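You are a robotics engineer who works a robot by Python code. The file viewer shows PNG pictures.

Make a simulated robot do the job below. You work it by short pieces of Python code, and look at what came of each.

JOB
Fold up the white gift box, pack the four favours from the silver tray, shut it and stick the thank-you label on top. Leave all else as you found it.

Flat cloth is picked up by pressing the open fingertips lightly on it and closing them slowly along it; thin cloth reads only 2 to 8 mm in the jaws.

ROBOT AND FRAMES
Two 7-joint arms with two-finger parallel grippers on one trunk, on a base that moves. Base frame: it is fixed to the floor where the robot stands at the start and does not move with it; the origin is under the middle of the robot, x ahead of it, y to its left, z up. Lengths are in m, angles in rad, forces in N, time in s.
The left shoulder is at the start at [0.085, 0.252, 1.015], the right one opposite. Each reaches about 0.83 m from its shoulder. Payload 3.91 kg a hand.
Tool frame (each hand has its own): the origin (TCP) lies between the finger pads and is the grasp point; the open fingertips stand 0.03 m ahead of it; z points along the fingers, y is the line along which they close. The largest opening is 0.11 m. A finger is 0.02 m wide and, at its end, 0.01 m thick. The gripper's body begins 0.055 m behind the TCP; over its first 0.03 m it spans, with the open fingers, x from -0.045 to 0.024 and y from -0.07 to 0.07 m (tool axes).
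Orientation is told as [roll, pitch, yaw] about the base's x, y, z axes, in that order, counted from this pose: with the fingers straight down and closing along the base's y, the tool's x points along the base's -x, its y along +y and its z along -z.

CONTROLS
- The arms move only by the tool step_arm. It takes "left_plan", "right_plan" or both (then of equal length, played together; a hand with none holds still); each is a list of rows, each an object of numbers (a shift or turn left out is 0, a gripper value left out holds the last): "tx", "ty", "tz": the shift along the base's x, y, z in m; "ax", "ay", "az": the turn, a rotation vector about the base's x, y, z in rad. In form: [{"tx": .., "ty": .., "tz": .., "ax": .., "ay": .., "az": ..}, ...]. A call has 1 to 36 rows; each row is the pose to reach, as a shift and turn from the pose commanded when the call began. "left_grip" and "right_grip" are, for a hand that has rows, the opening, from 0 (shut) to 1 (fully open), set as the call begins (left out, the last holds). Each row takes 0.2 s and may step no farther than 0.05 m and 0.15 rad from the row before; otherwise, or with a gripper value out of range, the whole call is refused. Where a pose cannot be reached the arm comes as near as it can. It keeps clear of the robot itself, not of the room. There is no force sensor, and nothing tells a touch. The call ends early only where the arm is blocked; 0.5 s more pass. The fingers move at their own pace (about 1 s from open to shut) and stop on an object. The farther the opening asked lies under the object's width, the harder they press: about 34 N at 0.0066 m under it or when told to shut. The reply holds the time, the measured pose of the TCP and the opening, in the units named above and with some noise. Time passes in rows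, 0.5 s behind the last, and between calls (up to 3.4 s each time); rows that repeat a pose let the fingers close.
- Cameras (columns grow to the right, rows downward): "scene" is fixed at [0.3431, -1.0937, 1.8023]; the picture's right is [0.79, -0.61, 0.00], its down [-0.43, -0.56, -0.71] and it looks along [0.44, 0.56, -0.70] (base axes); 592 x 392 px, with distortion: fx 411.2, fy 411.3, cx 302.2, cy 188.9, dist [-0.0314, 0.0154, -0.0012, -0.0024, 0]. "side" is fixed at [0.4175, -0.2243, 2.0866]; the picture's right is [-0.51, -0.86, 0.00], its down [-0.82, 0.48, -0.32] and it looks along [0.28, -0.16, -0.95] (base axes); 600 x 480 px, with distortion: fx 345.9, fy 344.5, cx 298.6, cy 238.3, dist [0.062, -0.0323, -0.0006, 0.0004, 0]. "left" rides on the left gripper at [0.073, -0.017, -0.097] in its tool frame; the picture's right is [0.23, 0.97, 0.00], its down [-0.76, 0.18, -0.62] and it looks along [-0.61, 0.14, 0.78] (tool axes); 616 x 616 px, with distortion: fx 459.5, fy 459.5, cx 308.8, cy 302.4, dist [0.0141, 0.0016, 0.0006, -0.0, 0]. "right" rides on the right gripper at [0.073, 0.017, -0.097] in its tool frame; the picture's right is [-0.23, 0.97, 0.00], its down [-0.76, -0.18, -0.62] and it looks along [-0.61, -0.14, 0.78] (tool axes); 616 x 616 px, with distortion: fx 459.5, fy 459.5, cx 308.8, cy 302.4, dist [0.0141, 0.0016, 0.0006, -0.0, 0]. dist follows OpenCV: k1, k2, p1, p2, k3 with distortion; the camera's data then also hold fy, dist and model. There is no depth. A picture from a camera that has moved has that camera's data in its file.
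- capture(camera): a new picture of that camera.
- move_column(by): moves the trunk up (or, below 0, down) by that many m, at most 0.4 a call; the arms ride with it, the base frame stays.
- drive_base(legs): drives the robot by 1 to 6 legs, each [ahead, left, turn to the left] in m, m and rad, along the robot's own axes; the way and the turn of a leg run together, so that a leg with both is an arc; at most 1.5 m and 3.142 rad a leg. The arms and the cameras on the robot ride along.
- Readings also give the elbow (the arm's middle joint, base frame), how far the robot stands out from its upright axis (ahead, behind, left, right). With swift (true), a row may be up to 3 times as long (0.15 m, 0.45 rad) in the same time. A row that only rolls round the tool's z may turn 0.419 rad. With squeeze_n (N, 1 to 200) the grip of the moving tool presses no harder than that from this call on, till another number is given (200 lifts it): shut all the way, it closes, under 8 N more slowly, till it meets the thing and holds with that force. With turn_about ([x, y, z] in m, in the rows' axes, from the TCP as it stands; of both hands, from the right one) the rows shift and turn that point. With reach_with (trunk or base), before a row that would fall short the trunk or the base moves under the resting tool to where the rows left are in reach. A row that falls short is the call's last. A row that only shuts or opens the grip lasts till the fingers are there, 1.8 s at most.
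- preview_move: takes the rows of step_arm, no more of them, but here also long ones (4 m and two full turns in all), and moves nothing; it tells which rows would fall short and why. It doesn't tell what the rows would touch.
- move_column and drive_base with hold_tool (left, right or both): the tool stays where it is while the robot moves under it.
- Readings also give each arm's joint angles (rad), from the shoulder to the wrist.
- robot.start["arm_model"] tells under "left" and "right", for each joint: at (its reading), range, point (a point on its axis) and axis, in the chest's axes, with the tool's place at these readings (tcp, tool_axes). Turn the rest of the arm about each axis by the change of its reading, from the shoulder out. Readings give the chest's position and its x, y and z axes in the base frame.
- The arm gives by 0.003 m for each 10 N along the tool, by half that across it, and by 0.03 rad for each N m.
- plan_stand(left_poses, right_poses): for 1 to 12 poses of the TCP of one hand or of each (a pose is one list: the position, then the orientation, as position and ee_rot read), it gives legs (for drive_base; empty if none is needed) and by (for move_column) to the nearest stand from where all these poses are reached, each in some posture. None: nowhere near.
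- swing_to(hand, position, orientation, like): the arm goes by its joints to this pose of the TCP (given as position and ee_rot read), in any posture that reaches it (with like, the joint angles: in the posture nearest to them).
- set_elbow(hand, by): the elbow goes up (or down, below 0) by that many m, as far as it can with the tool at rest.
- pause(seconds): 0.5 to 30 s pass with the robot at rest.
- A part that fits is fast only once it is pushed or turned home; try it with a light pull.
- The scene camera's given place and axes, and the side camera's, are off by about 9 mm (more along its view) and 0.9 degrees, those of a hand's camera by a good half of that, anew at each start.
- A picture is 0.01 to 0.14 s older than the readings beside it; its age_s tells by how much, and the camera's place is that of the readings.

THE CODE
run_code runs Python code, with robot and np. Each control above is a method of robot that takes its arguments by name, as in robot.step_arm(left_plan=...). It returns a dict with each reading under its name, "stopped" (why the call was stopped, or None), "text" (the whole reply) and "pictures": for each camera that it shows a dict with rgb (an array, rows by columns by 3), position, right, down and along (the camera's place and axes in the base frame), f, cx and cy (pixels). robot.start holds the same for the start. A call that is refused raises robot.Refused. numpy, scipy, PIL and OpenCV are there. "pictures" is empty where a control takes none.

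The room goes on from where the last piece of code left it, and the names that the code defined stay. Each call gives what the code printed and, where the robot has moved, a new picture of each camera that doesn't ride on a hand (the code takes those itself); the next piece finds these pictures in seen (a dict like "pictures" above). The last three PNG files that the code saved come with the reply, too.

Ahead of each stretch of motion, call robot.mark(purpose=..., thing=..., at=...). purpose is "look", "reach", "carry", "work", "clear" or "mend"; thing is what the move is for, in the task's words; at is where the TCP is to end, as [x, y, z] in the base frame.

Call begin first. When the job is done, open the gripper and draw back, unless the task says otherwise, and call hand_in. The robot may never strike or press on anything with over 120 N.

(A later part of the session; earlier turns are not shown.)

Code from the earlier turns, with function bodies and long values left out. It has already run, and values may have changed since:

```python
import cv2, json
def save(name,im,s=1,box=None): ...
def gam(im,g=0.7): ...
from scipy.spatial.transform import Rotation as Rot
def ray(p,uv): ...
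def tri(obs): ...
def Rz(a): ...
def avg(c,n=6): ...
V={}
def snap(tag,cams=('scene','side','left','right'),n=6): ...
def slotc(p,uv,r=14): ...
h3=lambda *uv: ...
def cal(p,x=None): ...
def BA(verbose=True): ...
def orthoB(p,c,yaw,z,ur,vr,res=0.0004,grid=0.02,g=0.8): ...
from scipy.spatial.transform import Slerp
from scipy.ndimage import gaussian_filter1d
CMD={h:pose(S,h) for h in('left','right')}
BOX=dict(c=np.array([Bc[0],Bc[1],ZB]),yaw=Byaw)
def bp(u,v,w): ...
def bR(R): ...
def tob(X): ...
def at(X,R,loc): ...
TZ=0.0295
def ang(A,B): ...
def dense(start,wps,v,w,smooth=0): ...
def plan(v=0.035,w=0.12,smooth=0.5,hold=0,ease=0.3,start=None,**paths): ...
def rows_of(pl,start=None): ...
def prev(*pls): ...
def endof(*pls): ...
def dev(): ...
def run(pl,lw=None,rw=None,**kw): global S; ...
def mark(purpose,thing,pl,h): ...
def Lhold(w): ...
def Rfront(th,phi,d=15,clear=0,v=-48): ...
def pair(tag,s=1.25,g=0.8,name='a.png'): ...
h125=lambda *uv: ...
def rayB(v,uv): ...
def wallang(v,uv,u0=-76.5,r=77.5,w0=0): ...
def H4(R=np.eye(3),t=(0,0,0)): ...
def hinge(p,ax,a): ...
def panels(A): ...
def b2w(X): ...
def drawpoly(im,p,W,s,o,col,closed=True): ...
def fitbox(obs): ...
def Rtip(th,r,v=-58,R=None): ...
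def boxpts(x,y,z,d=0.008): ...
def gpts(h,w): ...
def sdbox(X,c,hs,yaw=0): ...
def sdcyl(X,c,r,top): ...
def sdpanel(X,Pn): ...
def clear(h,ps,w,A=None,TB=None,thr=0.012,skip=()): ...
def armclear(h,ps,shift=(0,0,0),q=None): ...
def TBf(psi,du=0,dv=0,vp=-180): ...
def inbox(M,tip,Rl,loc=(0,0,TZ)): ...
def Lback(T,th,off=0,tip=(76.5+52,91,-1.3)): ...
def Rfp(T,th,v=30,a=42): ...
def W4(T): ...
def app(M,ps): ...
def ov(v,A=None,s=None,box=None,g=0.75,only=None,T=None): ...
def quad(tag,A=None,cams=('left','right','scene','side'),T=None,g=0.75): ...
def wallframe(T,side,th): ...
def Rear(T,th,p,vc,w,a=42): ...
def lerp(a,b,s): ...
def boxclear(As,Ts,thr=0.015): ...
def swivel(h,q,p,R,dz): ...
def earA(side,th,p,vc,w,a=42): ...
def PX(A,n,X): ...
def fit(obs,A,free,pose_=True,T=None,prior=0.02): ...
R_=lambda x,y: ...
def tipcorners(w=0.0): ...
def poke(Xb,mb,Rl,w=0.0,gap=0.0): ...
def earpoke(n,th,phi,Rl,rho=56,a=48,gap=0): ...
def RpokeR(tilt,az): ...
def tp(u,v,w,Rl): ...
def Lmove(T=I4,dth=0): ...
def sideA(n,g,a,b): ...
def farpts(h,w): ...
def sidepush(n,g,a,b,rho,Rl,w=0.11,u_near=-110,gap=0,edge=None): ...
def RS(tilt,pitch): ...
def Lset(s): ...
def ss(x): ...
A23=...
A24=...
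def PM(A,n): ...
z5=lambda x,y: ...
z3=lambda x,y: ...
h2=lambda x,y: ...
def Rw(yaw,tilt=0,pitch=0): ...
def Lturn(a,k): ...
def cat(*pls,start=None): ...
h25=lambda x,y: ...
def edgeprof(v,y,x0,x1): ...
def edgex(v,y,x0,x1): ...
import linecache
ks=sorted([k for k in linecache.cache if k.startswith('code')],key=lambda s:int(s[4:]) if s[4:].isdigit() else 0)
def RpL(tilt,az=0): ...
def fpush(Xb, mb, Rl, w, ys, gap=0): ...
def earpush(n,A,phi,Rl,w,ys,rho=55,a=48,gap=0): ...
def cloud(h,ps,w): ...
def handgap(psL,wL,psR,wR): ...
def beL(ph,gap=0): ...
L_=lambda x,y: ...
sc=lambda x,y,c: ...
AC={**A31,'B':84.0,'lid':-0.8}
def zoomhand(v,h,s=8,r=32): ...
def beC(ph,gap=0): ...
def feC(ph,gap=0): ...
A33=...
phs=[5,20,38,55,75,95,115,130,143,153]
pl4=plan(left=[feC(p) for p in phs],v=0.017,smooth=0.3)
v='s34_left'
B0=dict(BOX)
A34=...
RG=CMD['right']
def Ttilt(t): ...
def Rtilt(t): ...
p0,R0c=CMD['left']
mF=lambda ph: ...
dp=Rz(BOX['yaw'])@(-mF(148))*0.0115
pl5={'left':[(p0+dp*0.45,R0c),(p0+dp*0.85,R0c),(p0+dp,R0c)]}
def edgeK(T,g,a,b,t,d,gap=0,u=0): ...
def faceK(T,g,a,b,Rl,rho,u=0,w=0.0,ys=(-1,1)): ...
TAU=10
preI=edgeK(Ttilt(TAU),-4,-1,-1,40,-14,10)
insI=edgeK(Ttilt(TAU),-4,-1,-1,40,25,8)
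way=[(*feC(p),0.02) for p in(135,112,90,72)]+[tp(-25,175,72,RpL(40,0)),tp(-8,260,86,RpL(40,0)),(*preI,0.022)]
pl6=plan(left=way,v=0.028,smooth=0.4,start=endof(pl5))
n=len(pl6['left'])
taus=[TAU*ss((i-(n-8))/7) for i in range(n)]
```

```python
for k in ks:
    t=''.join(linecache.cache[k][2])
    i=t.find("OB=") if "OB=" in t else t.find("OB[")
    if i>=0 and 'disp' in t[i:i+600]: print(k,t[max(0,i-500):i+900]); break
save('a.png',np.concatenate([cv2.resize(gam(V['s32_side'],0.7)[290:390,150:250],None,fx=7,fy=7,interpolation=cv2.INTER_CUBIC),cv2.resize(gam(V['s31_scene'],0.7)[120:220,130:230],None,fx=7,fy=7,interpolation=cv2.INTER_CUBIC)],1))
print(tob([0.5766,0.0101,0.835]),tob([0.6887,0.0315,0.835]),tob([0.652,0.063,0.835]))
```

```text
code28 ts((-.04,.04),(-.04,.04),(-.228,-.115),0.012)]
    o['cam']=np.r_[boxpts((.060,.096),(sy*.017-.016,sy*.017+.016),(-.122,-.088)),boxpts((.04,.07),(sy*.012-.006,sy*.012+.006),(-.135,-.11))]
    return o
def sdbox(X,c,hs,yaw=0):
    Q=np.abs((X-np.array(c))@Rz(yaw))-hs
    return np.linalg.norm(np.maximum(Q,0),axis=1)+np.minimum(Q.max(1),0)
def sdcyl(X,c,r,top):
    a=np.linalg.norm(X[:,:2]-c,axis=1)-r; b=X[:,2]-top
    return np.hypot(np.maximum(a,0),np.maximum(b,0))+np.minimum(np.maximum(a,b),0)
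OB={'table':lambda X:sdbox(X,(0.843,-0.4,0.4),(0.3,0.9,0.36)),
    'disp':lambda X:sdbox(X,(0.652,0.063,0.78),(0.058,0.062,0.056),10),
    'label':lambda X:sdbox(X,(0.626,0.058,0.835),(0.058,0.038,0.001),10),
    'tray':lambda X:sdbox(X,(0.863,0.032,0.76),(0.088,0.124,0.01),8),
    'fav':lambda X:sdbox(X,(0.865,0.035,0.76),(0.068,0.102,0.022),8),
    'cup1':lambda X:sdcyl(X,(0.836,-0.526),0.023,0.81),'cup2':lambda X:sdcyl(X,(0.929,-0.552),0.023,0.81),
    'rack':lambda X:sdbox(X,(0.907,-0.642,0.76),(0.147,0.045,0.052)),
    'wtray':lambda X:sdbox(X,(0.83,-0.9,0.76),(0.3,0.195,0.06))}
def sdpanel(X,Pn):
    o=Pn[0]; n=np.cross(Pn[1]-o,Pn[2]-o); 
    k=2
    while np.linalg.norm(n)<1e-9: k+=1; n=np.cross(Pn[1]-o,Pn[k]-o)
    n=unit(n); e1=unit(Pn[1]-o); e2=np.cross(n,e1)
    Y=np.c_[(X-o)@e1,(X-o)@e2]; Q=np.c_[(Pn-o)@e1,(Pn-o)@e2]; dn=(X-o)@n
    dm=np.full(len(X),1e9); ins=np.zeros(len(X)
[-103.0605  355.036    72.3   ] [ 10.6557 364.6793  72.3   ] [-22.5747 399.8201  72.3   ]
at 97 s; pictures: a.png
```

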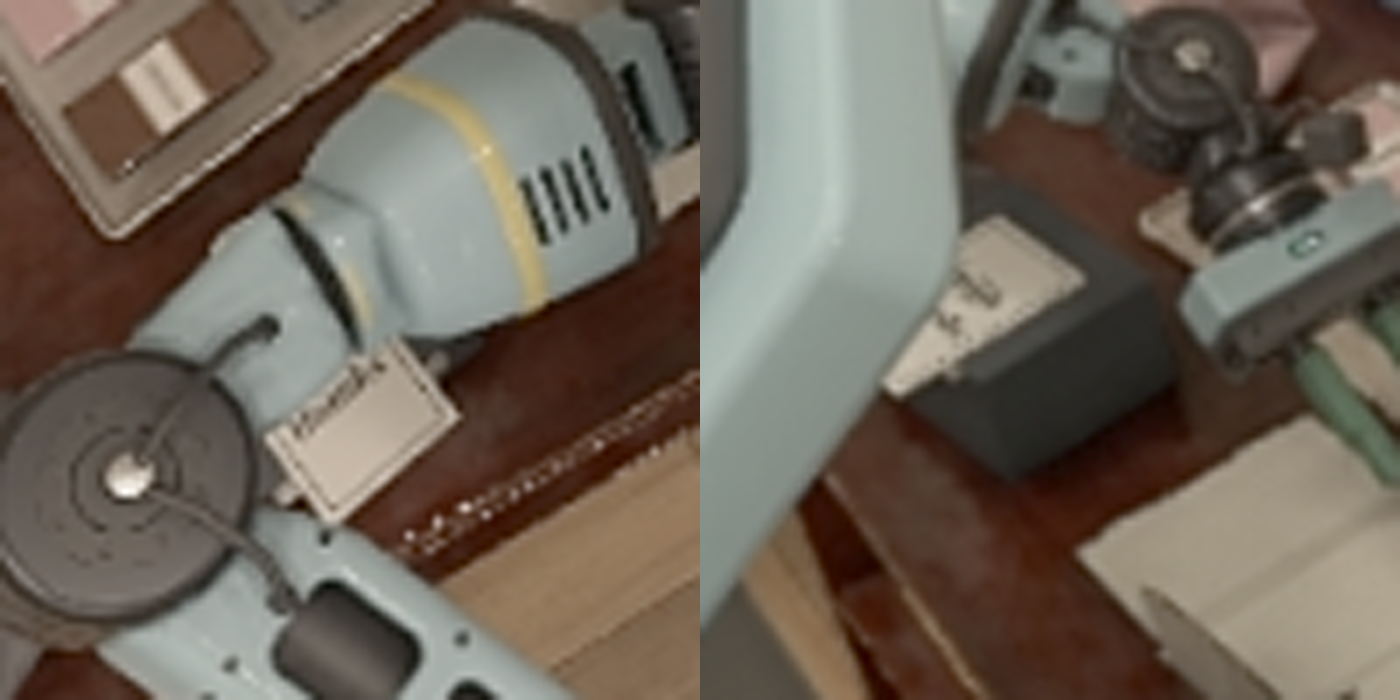

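```python
TAU=15; TI=37
preI=edgeK(Ttilt(TAU),-4,-1,-1,TI,-12,11); insI=edgeK(Ttilt(TAU),-4,-1,-1,TI,26,7)
way=[(*feC(p),0.02) for p in(135,112,90,72)]+[tp(-25,175,78,RpL(39,0)),tp(-8,262,104,RpL(TI,0)),(*preI,0.016)]
pl6=plan(left=way,v=0.026,smooth=0.4,start=endof(pl5)); n=len(pl6['left'])
taus=[TAU*ss((i-(n-9))/8) for i in range(n)]
pl6['right']=[Rtilt(t) for t in taus]
clear('left',pl6['left'][5:]+[insI],0.0,[{**AC,**sideA('L',-min(t,4),0,0)} for t in taus[5:]+[TAU]],[Ttilt(t) for t in taus[5:]+[TAU]],thr=0.025)
clear('right',pl6['right'][-1:],0.009,thr=0.03)
armclear('left',pl6['left']+[insI]);
prev(pl5,pl6)
print([tob(p+R@[0,0,TZ]).round(0) for p,R in pl6['left']+[insI]],np.round(taus,1))
```

```text
left close: f+-iL 10@9, f--iL 10@9, body-disp 19@9, f--eFL 22@0, f+-eFL 24@0
right close: f+-table 9@0, f--table 14@0
left arm: {} maxerr 0.0002
    0 [ 2.36  0.7  -1.91  1.99 -1.14  0.69 -0.62] el [0.56 0.14 1.05] wr [ 0.68 -0.13  0.97]
    2 [ 2.39  0.78 -1.94  2.03 -1.18  0.67 -0.54] el [0.54 0.16 1.06] wr [ 0.68 -0.1   0.98]
    5 [ 2.46  0.96 -1.99  2.14 -1.2   0.69 -0.51] el [0.5  0.21 1.06] wr [ 0.65 -0.05  0.99]
    8 [ 2.52  1.14 -1.94  2.08 -1.05  0.92 -0.73] el [0.45 0.24 1.06] wr [0.66 0.02 1.03]
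    11 [ 2.53  1.23 -1.93  2.   -1.    1.04 -0.87] el [0.42 0.25 1.05] wr [0.67 0.07 1.03]
    14 [ 2.45  1.18 -1.97  1.99 -1.05  0.92 -0.89] el [0.44 0.25 1.04] wr [0.68 0.05 0.99]
rows [3, 14] -> every row is in reach
[array([-38.,  66.,  44.]), array([-32.,  77.,  47.]), array([-28.,  91.,  49.]), array([-28., 107.,  49.]), array([-35., 124.,  50.]), array([-34., 145.,  59.]), array([-27., 168.,  73.]), array([-21., 194.,  84.]), array([-16., 219.,  91.]), array([-12., 243.,  98.]), array([ -8., 261., 101.]), array([ -5., 270.,  94.]), array([ -2., 277.,  87.]), array([ -0., 283.,  80.]), array([ -0., 257.,  52.])] [ 0.   0.   0.   0.   0.   0.   0.6  2.3  4.7  7.5 10.3 12.7 14.4 15. ]
at 97 s; pictures: scene, side
```

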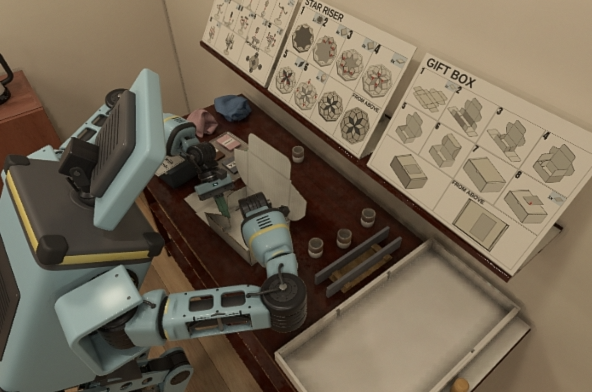

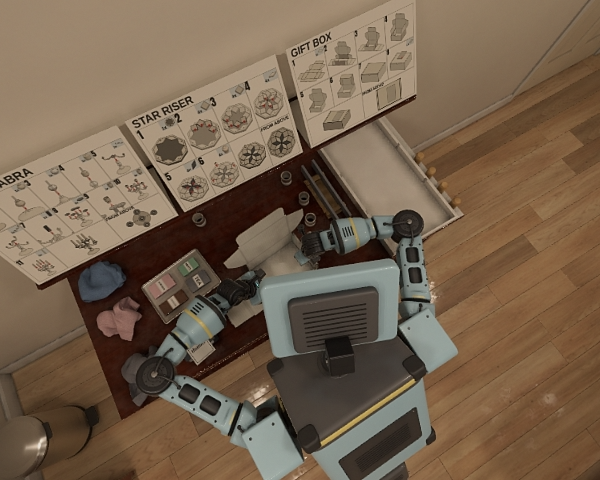

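```python
mark('work','fold the front left ear of the gift box',pl5,'left')
run(pl5)
snap('s35',('left',),3)
mark('reach','left side wall of the gift box',pl6,'left')
run(pl6)
A36={**AC,**sideA('L',-4,-1,-1)}
snap('s36'); quad('s36',A36,T=Ttilt(TAU)); save('c.png',ov('s35_left',{**AC,'eFL':153}))
```

```text
EXTRA ["left joints allow a turn about the tool's z of: [2.443, -4.712]"]
t 98.5 chest [ 0.2759 -0.3028  1.0264]
  left box [-39.2  72.8  62.3] dev mm [-0.1 -2.1  1.2] rot [-0.001 -0.004 -0.001] w 0.0 q [ 2.34  0.67 -1.91  1.98 -1.15  0.68 -0.63] el [0.57 0.13 1.05]
  right box [ -18.5 -104.3   39. ] dev mm [-0.9  1.3  0.2] rot [0.001 0.002 0.008] w 0.0088 q [ 2.19  0.64 -1.66  1.94  1.45 -1.46 -1.95] el [ 0.58 -0.73  1.01]
EXTRA ["left joints allow a turn about the tool's z of: [2.094, -4.014]", "right joints allow a turn about the tool's z of: [5.061, -0.873]"]
t 102.4 chest [ 0.2772 -0.3034  1.0229]
  left box [  0.9 302.3 103.8] dev mm [0.7 1.8 0.4] rot [-0.002  0.001 -0.   ] w 0.0 q [ 2.5   1.25 -1.93  1.98 -0.99  1.04 -0.93] el [0.42 0.25 1.05]
  right box [ -17.7 -116.9   39.5] dev mm [ 0.1 -0.4  0.3] rot [-0.004 -0.001 -0.   ] w 0.0088 q [ 2.11  0.8  -1.57  1.97  1.54 -1.27 -2.07] el [ 0.55 -0.78  0.99]
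at 102 s; pictures: scene, side, a.png, b.png, c.png
```

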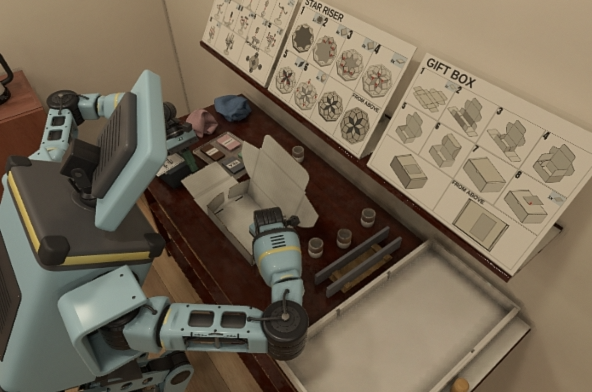

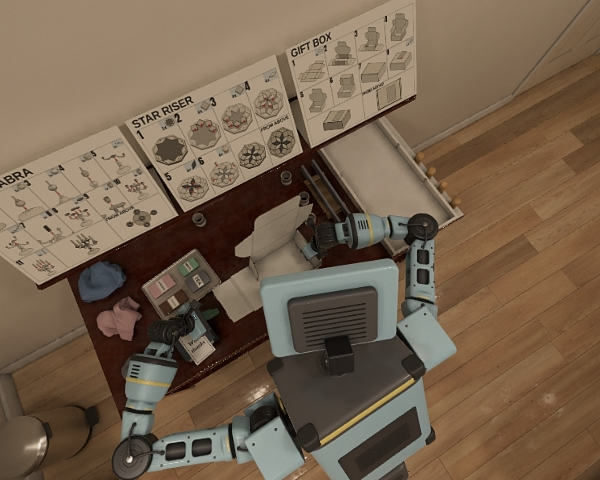

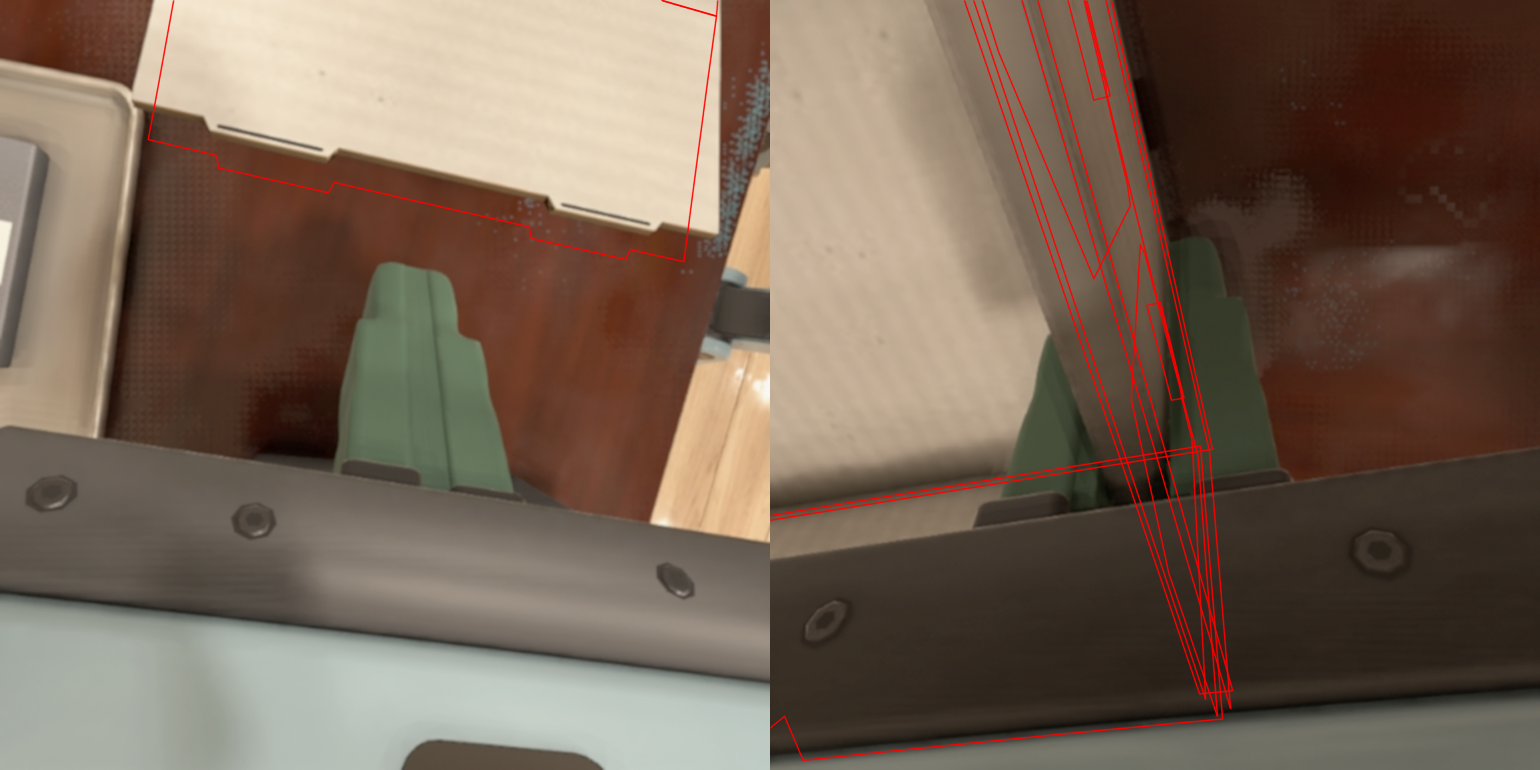

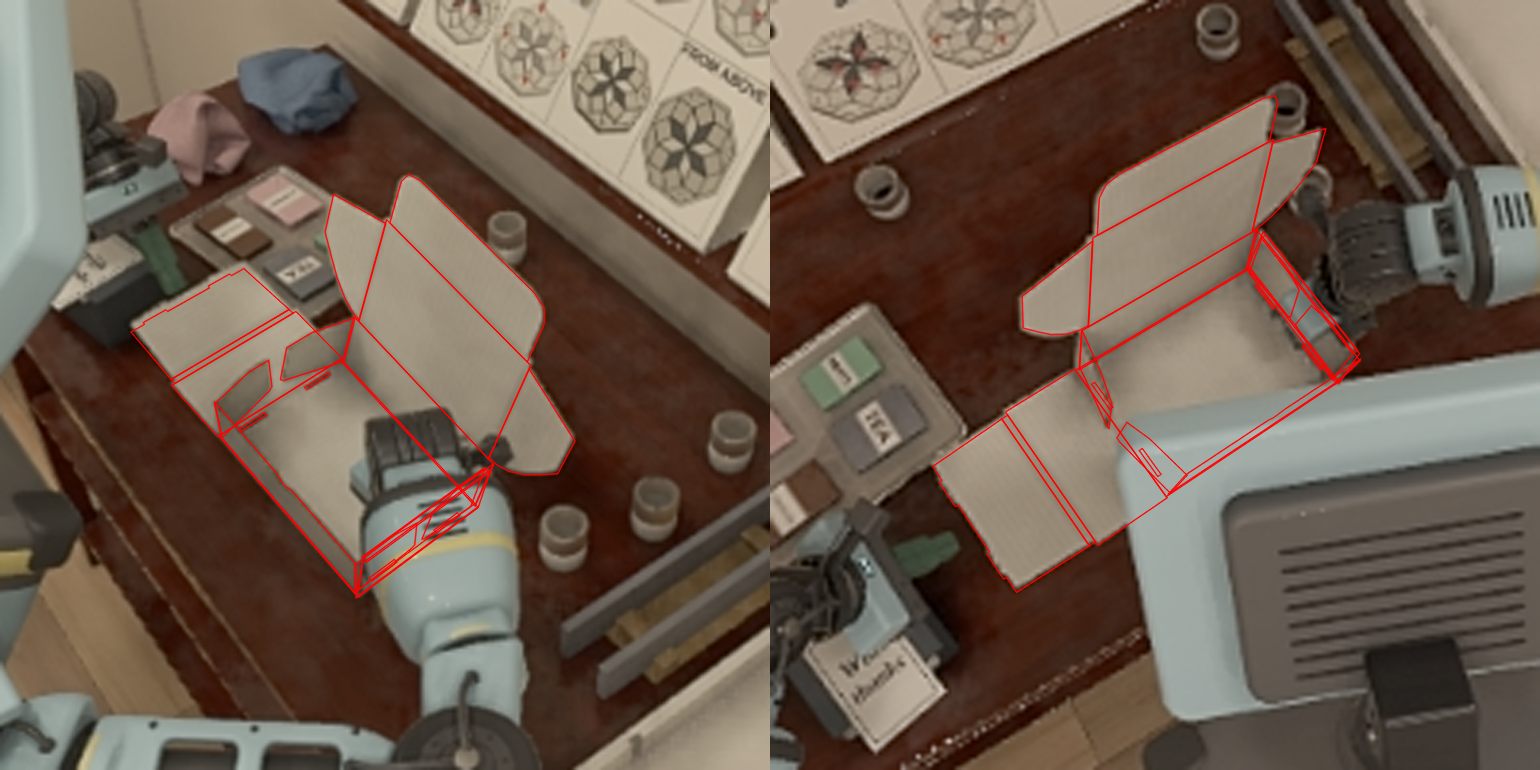

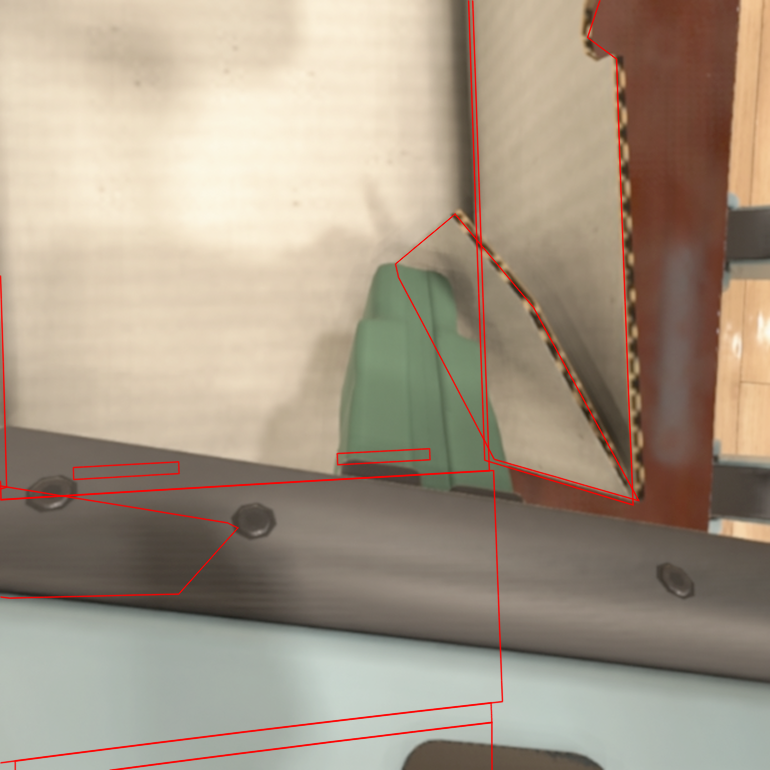

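```python
v='s36_left'; p=cal(V[v])
r1=ray(p,L_(134,96))[0]; r2=ray(p,L_(718,230))[0]; c=p['position']
zs=np.linspace(0.82,0.88,601); d=[np.linalg.norm(c+r1*(z-c[2])/r1[2]-c-r2*(z-c[2])/r2[2]) for z in zs]; z=zs[np.argmin(np.abs(np.array(d)-0.142))]
print('edge',tob(c+r1*(z-c[2])/r1[2]).round(1),tob(c+r2*(z-c[2])/r2[2]).round(1))
for g in(-4,-1,0): print(g,(Ttilt(TAU)@PM(sideA('L',g,0,0),'iL')@[71,269,0,1])[:3].round(1))
for k in('scene','side'): print(k)
print(tri([(cal(V['s36_left']),L_(718,230)),(cal(V['s36_scene']),sc(133,327,'scene'))]))
insI=edgeK(Ttilt(TAU),-1,0,0,TI,26,7)
st=[(11,(7,2,2)),(6,(17,3,3)),(1.5,(28,4,4)),(0,(36,5,5)),(0,(46,7,7)),(0,(57,8.5,8.5))]
wL=[insI]+[edgeK(Ttilt(t),*c,TI,26) for t,c in st[:4]]+[faceK(Ttilt(t),*c,RpL(TI-k,0),52) for (t,c),k in zip(st[4:],(2,6))]
wR=[Rtilt(TAU)]+[Rtilt(t) for t,c in st]
def sync(nrows,**paths):
    # waypoints of both hands share one clock; nrows[i] rows lead to waypoint i
    T=np.r_[0,np.cumsum(nrows)]; n=int(round(T[-1])); out={}
    tt=np.linspace(0,T[-1],int(T[-1]*20)+1); sg=8
    for h,w in paths.items():
        ps=[CMD[h]]+[tuple(x[:2]) for x in w]
        P=np.array([np.interp(tt,T,[p[0][i] for p in ps]) for i in range(3)]).T
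        Q=Slerp(T,Rot.from_matrix([p[1] for p in ps]))(tt).as_quat()
        for i in range(1,len(Q)):
            if Q[i]@Q[i-1]<0: Q[i]*=-1
        m=min(4*sg+1,len(tt)-1); sm=lambda A: gaussian_filter1d(np.r_[2*A[0]-A[m:0:-1],A,2*A[-1]-A[-2:-m-2:-1]],sg,axis=0)[m:m+len(A)]
        P=sm(P); Q=sm(Q); idx=np.round(np.arange(1,n+1)/n*(len(tt)-1)).astype(int)
        out[h]=[(P[i],Rot.from_quat(Q[i]).as_matrix()) for i in idx]
    return out
pl7=sync([3,1.6,1.4,1.4,1.6,2,3],left=wL,right=wR)
clear('left',wL,0.0,[{**AC,**sideA('L',*c)} for c in[(-1,0,0)]+[c for t,c in st]],[Ttilt(t) for t in[TAU]+[t for t,c in st]],thr=0.025)
armclear('left',pl7['left']); prev(pl7)
print([tob(p+R@[0,0,TZ]).round(0) for p,R in pl7['left']])
```

```text
edge [ 71.4 253.9  97.3] [-70.6 252.8  97.3]
-4 [ 71.  258.1  87.8]
-1 [ 71.  256.2  96. ]
0 [ 71.  255.5  98.7]
scene
side
(array([ 0.6197, -0.0891,  0.8589]), [2.8633534204998203, 0.2793328070472406])
left close: f--iL 1@4, f+-iL 1@4
left arm: {} maxerr 0.0002
    0 [ 2.5   1.23 -1.94  1.99 -1.01  1.01 -0.9 ] el [0.43 0.25 1.04] wr [0.67 0.07 1.01]
    2 [ 2.48  1.19 -1.95  2.   -1.03  0.96 -0.87] el [0.44 0.25 1.04] wr [0.68 0.05 1.  ]
    5 [ 2.48  1.16 -1.95  2.01 -1.04  0.94 -0.83] el [0.45 0.24 1.05] wr [0.68 0.04 1.  ]
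    7 [ 2.48  1.13 -1.95  2.02 -1.05  0.92 -0.79] el [0.46 0.24 1.05] wr [0.68 0.03 1.01]
    10 [ 2.55  1.04 -1.93  2.02 -1.06  0.95 -0.67] el [0.48 0.22 1.07] wr [ 0.68 -0.01  1.04]
    13 [ 2.6   0.93 -1.92  2.   -1.08  0.98 -0.55] el [0.5  0.2  1.09] wr [ 0.69 -0.04  1.06]
rows [14] -> every row is in reach
[array([ -0., 273.,  74.]), array([  0., 264.,  69.]), array([ -0., 255.,  64.]), array([  0., 250.,  66.]), array([  0., 247.,  67.]), array([ -0., 243.,  65.]), array([ -0., 237.,  65.]), array([  0., 230.,  69.]), array([ -0., 222.,  77.]), array([ -0., 211.,  87.]), array([ -0., 201.,  97.]), array([  0., 192., 103.]), array([ -0., 184., 108.]), array([ -0., 176., 113.])]
at 102 s; pictures: scene, side
```

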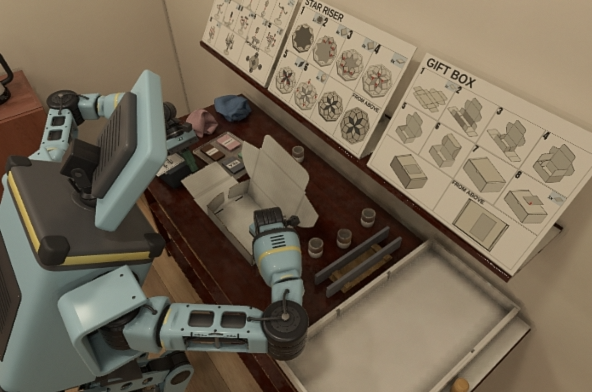

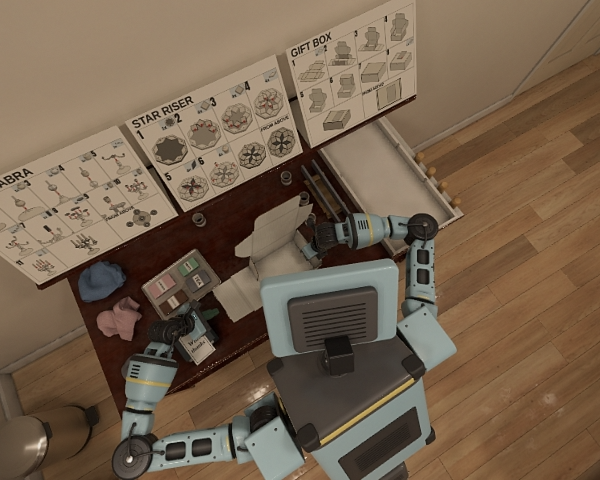

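```python
pl7=sync([3,2,1.6,1.6,1.8,2,3],left=wL,right=wR)
mark('work','raise the left side wall of the gift box',pl7,'left')
run(pl7)
A37={**AC,'eBL':84,'eFL':84,**sideA('L',57,8.5,8.5)}
snap('s37'); quad('s37',A37); save('c.png',np.concatenate([ov('s37_scene',None,8,(170,150,270,250)),ov('s37_scene',A37,8,(170,150,270,250))],1))
```

```text
EXTRA ["left joints allow a turn about the tool's z of: [2.443, -3.665]", "right joints allow a turn about the tool's z of: [4.887, -1.047]"]
t 105.7 chest [ 0.2771 -0.3034  1.023 ]
  left box [ -0.4 193.5 139.4] dev mm [-0.6  2.   0.9] rot [-0.001  0.002  0.001] w 0.0 q [ 2.61  0.94 -1.93  2.01 -1.08  0.98 -0.55] el [0.5  0.2  1.09]
  right box [ -16.3 -106.5   40.7] dev mm [ 1.5 -0.6  1.9] rot [0.005 0.    0.   ] w 0.0088 q [ 2.21  0.64 -1.66  1.94  1.47 -1.45 -1.94] el [ 0.58 -0.73  1.01]
at 106 s; pictures: scene, side, a.png, b.png, c.png
```

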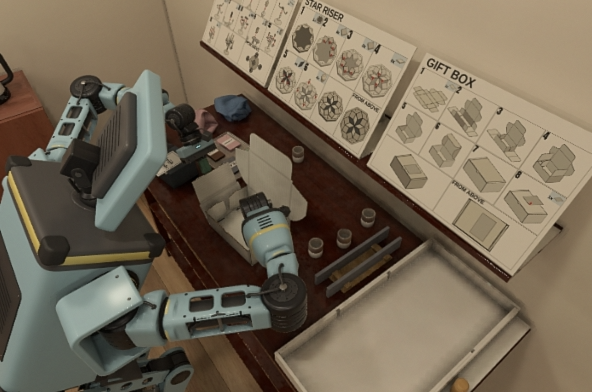

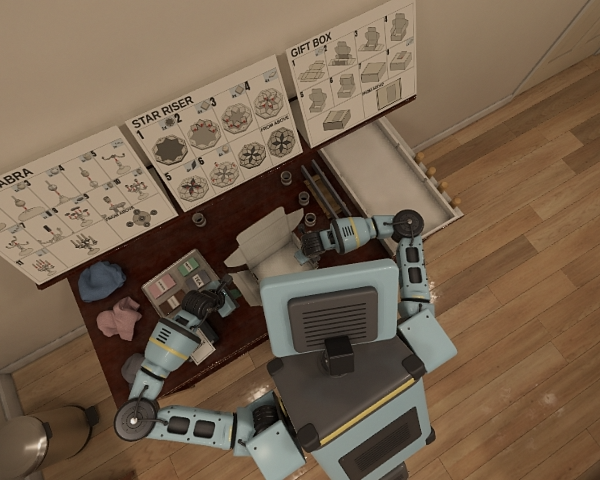

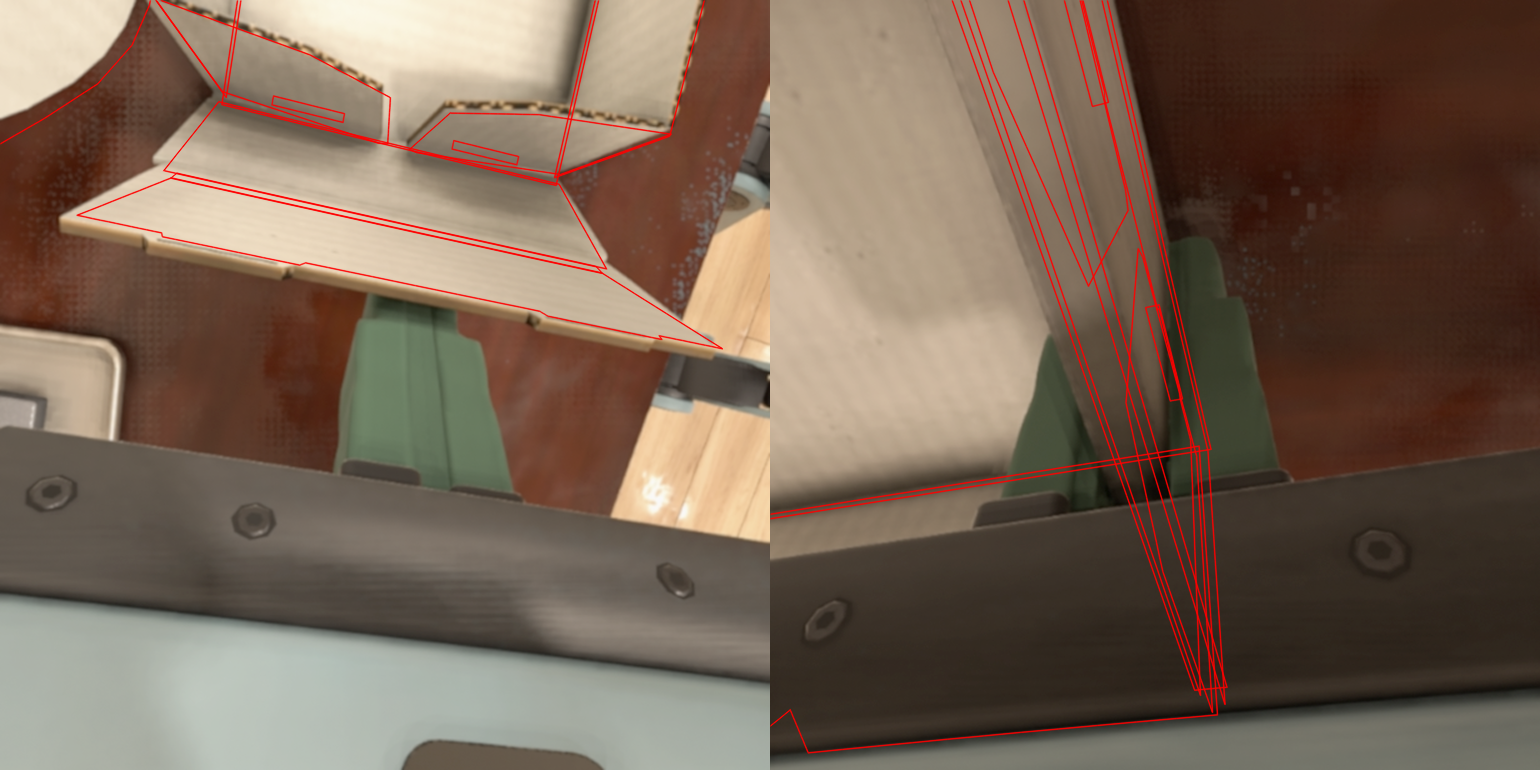

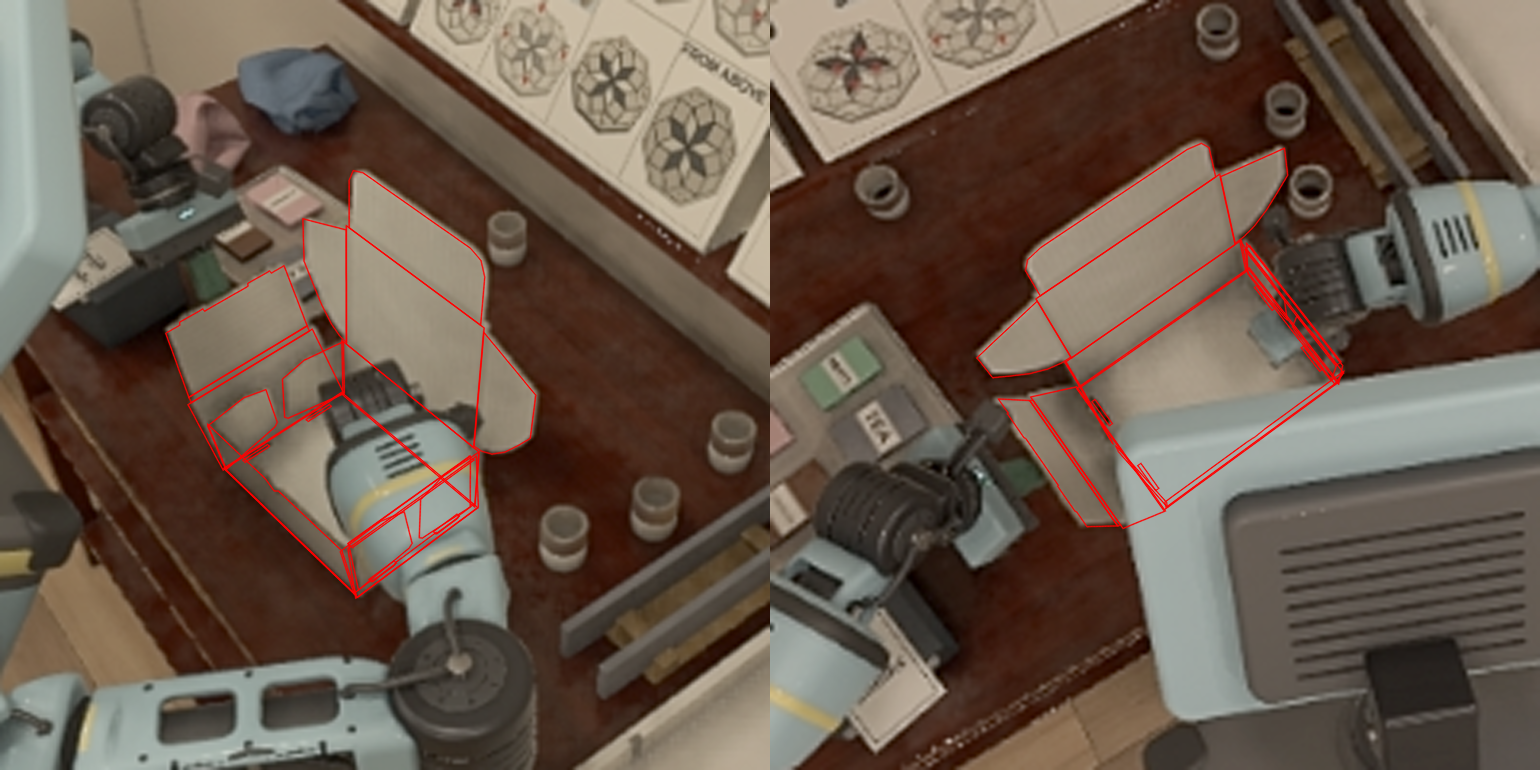

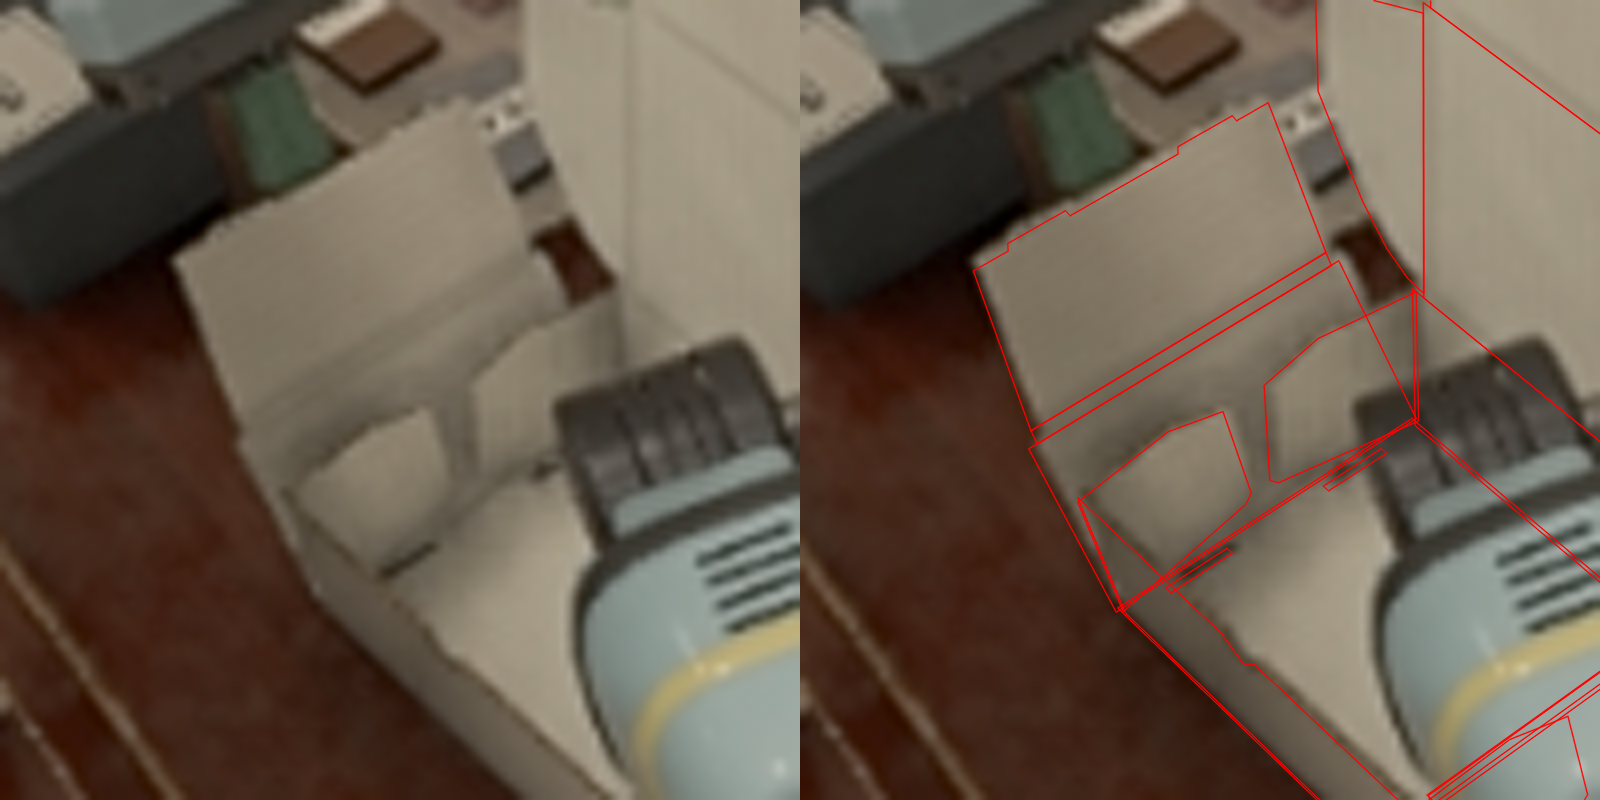

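```python
v='s37_left'
obs=[(v,L_(60,216),'iL',(71,269,0)),(v,L_(152,160),'oL',(78,186.5,0)),(v,L_(607,260),'oL',(-78,186.5,0)),(v,L_(213,97),'oL',(78,108.5,0)),(v,L_(560,180),'oL',(-78,108.5,0)),
(v,L_(290,266),'iL',(26,269,0)),(v,L_(536,315),'iL',(-26,269,0)),(v,L_(672,125),'F',(-153,105,-1.15)),(v,L_(382,88),'eBL',(137,178,-1.15)),(v,L_(445,104),'eFL',(-137,178,-1.15)),
('s37_scene',np.array([170+172/8,150+260/8])-.5,'iL',(-71,269,0)),('s37_scene',np.array([170+318/8,150+598/8])-.5,'oL',(-78,108.5,-2.3))]
B0=dict(BOX)
for roll in(0,0.6,1.2):
    BOX.update(B0); A=fit(obs,A37,['oL','iL','F','eBL','eFL'],T=Ttilt(roll),prior=0.05)
BOX.update(B0)
```

```text
pose d [ 2.8 -1.6  0.2] {'F': 83.5, 'B': 84.0, 'eFR': 90, 'eBR': 90, 'oR': 90, 'sR': 90, 'iR': 90, 'lid': -0.8, 'eBL': 85.4, 'eFL': 85.3, 'oL': 58.3, 'sL': 8.5, 'iL': 4.0} res [ 1.2  0.6  1.8 -0.3 -1.2 -0.9  0.1 -0.1 -2.6 -0.8  0.9 -0.2 -1.6 -0.6 -1.7  2.3  0.9  0.2  0.9  0.1  1.   1.6  0.7  2.7]
pose d [ 2.6 -0.9  0.2] {'F': 84.2, 'B': 84.0, 'eFR': 90, 'eBR': 90, 'oR': 90, 'sR': 90, 'iR': 90, 'lid': -0.8, 'eBL': 84.6, 'eFL': 84.7, 'oL': 57.6, 'sL': 8.5, 'iL': 4.5} res [-0.1  0.4  1.  -0.1 -0.2 -0.2 -0.4 -0.3 -1.6 -0.5  0.8 -0.1 -0.7 -0.3 -0.8  1.1  1.   0.3  0.4  0.   0.7  0.7  0.3  1.8]
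pose d [ 2.4 -0.2  0.1] {'F': 84.9, 'B': 84.0, 'eFR': 90, 'eBR': 90, 'oR': 90, 'sR': 90, 'iR': 90, 'lid': -0.8, 'eBL': 83.9, 'eFL': 84.2, 'oL': 56.9, 'sL': 8.5, 'iL': 5.1} res [-1.3  0.2  0.2  0.1  0.9  0.6 -0.9 -0.5 -0.7 -0.2  0.7 -0.   0.2  0.   0.1 -0.1  1.1  0.3 -0.  -0.   0.4 -0.3 -0.1  0.8]
at 106 s; pictures: none, as the robot has not moved
```

```python
A37=fit(obs,A37,['oL','iL','F','eBL','eFL'],T=Ttilt(1.0),prior=0.05)
RG=CMD['right']
T1=Ttilt(0.9)
cf=[(72,8,11,28,70,51),(86,10,15,22,45,50),(92,13,19,15,20,48),(92,20,24,8,0,46)]
wL=[faceK(T1,g,a,b,Rw(y,-t),rho) for g,a,b,t,y,rho in cf]
pl8=plan(left=wL,v=0.016,w=0.115,smooth=0.4)
WL=0.058
cg=[(92,31,29,4,54),(92,44,36,0,53),(92,56,44,0,44),(92,72,48,0,51),(91,87,53,0,63)]
wL2=[faceK(Ttilt(0.5 if a<50 else 0),g,a,b,Rw(0,-t),rho,w=WL,ys=(-1,)) for g,a,b,t,rho in cg]+[tp(0,100.5,16,Rw(0)),tp(0,100,13,Rw(0))]
pl9=plan(left=wL2,start=endof(pl8),v=0.011,w=0.08,smooth=0.4)
AE={**AC,'eBL':89,'eFL':89}
clear('left',wL,0.0,[{**AE,**sideA('L',*c[:3])} for c in cf],T1,thr=0.025)
clear('left',wL2,WL,[{**AE,'F':87,'B':87,**sideA('L',*c[:3])} for c in cg+[(91,88,66),(91,88,68)]],thr=0.025)
handgap(pl8['left']+pl9['left'],WL,[CMD['right']],0.009)
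armclear('left',pl8['left']+pl9['left']); prev(pl8,pl9)
print([tob(p+R@[0,0,TZ]).round(0) for p,R in pl8['left']])
print([(tob(p+R@[0,-WL/2,TZ])[1:].round(0).tolist(),round(tob(p+R@[0,WL/2,TZ])[1])) for p,R in pl9['left']])
```

```text
pose d [ 2.5 -0.5  0.2] {'F': 84.6, 'B': 84.0, 'eFR': 90, 'eBR': 90, 'oR': 90, 'sR': 90, 'iR': 90, 'lid': -0.8, 'eBL': 84.2, 'eFL': 84.4, 'oL': 57.1, 'sL': 8.5, 'iL': 4.9} res [-0.9  0.3  0.5  0.   0.5  0.3 -0.7 -0.4 -1.  -0.3  0.7 -0.1 -0.1 -0.1 -0.2  0.3  1.1  0.3  0.1  0.   0.5  0.  -0.   1.2]
left close: f--iL 1@3, f+-iL 4@0
left close: f--iL 0@2, f+-oL 8@3, f+-sL 9@3, f+-eBL 9@3, f+-eFL 9@3, f--base 13@6, f+-iL 14@3, f+-table 16@6, f--table 16@6, body-oL 21@6, body-iL 21@6, body-sL 22@6, body-eBL 23@6, f+-base 24@6, body-eFL 25@6
hand gap 51 ('body', 'body', 22)
left arm: {} maxerr 0.0002
    0 [ 2.6   0.91 -1.92  2.   -1.08  0.99 -0.6 ] el [0.5  0.19 1.09] wr [ 0.69 -0.05  1.07]
    5 [ 2.59  0.74 -1.85  1.93 -1.12  1.06 -0.93] el [0.54 0.15 1.11] wr [ 0.7  -0.11  1.09]
    10 [ 2.57  0.54 -1.8   1.81 -1.18  1.2  -1.43] el [0.57 0.09 1.12] wr [ 0.71 -0.18  1.1 ]
    16 [ 2.56  0.42 -1.81  1.75 -1.22  1.33 -1.77] el [0.59 0.06 1.12] wr [ 0.71 -0.23  1.09]
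    21 [ 2.52  0.35 -1.88  1.73 -1.28  1.34 -1.74] el [0.6  0.04 1.11] wr [ 0.71 -0.25  1.05]
    27 [ 2.45  0.37 -1.95  1.77 -1.37  1.26 -1.72] el [0.6  0.04 1.08] wr [ 0.71 -0.23  1.  ]
rows [16, 12] -> every row is in reach
[array([ -2., 170., 116.]), array([ -2., 162., 119.]), array([ -3., 153., 123.]), array([ -3., 144., 126.]), array([ -2., 135., 127.]), array([ -1., 125., 127.]), array([ -0., 115., 127.]), array([  1., 106., 127.]), array([  2., 100., 125.]), array([  3.,  94., 124.]), array([  4.,  89., 123.]), array([  4.,  86., 121.]), array([  3.,  83., 120.]), array([  2.,  81., 118.]), array([  1.,  79., 117.]), array([  0.,  77., 116.])]
[([55.0, 114.0], 113), ([60.0, 108.0], 118), ([59.0, 100.0], 117), ([55.0, 90.0], 113), ([57.0, 78.0], 115), ([58.0, 66.0], 116), ([57.0, 54.0], 115), ([57.0, 42.0], 115), ([59.0, 32.0], 117), ([63.0, 24.0], 121), ([68.0, 19.0], 126), ([71.0, 13.0], 129)]
at 106 s; pictures: scene, side
```

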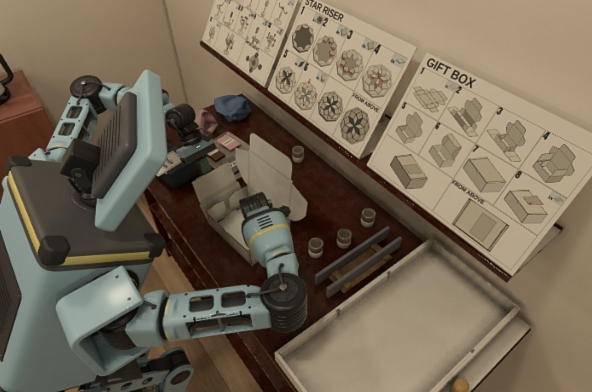

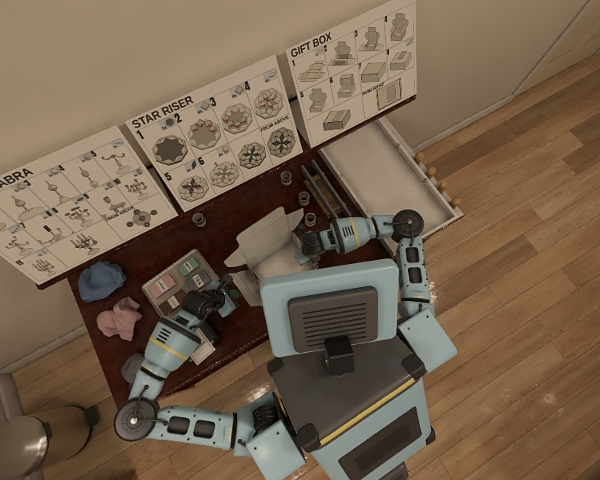

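```python
mark('work','raise the left side wall of the gift box',pl8,'left')
run(pl8)
A38={**AE,**sideA('L',92,20,24)}
snap('s38'); quad('s38',A38,T=T1); save('c.png',np.concatenate([ov('s38_scene',None,8,(180,150,280,250)),ov('s38_scene',A38,8,(180,150,280,250),T=T1)],1))
```

```text
EXTRA ["left joints allow a turn about the tool's z of: [1.222, -5.061]"]
t 109.3 chest [ 0.277  -0.3029  1.0257]
  left box [ -2.1  81.2 146.1] dev mm [-2.  -0.6  1.3] rot [-0.    -0.003 -0.002] w 0.0 q [ 2.56  0.42 -1.79  1.76 -1.22  1.31 -1.76] el [0.59 0.06 1.12]
  right box [ -19.  -105.6   40.7] dev mm [ 1.6 -0.2  1.9] rot [-0.001 -0.     0.009] w 0.0088 q [ 2.2   0.64 -1.67  1.93  1.46 -1.44 -1.95] el [ 0.58 -0.73  1.02]
at 109 s; pictures: scene, side, a.png, b.png, c.png
```

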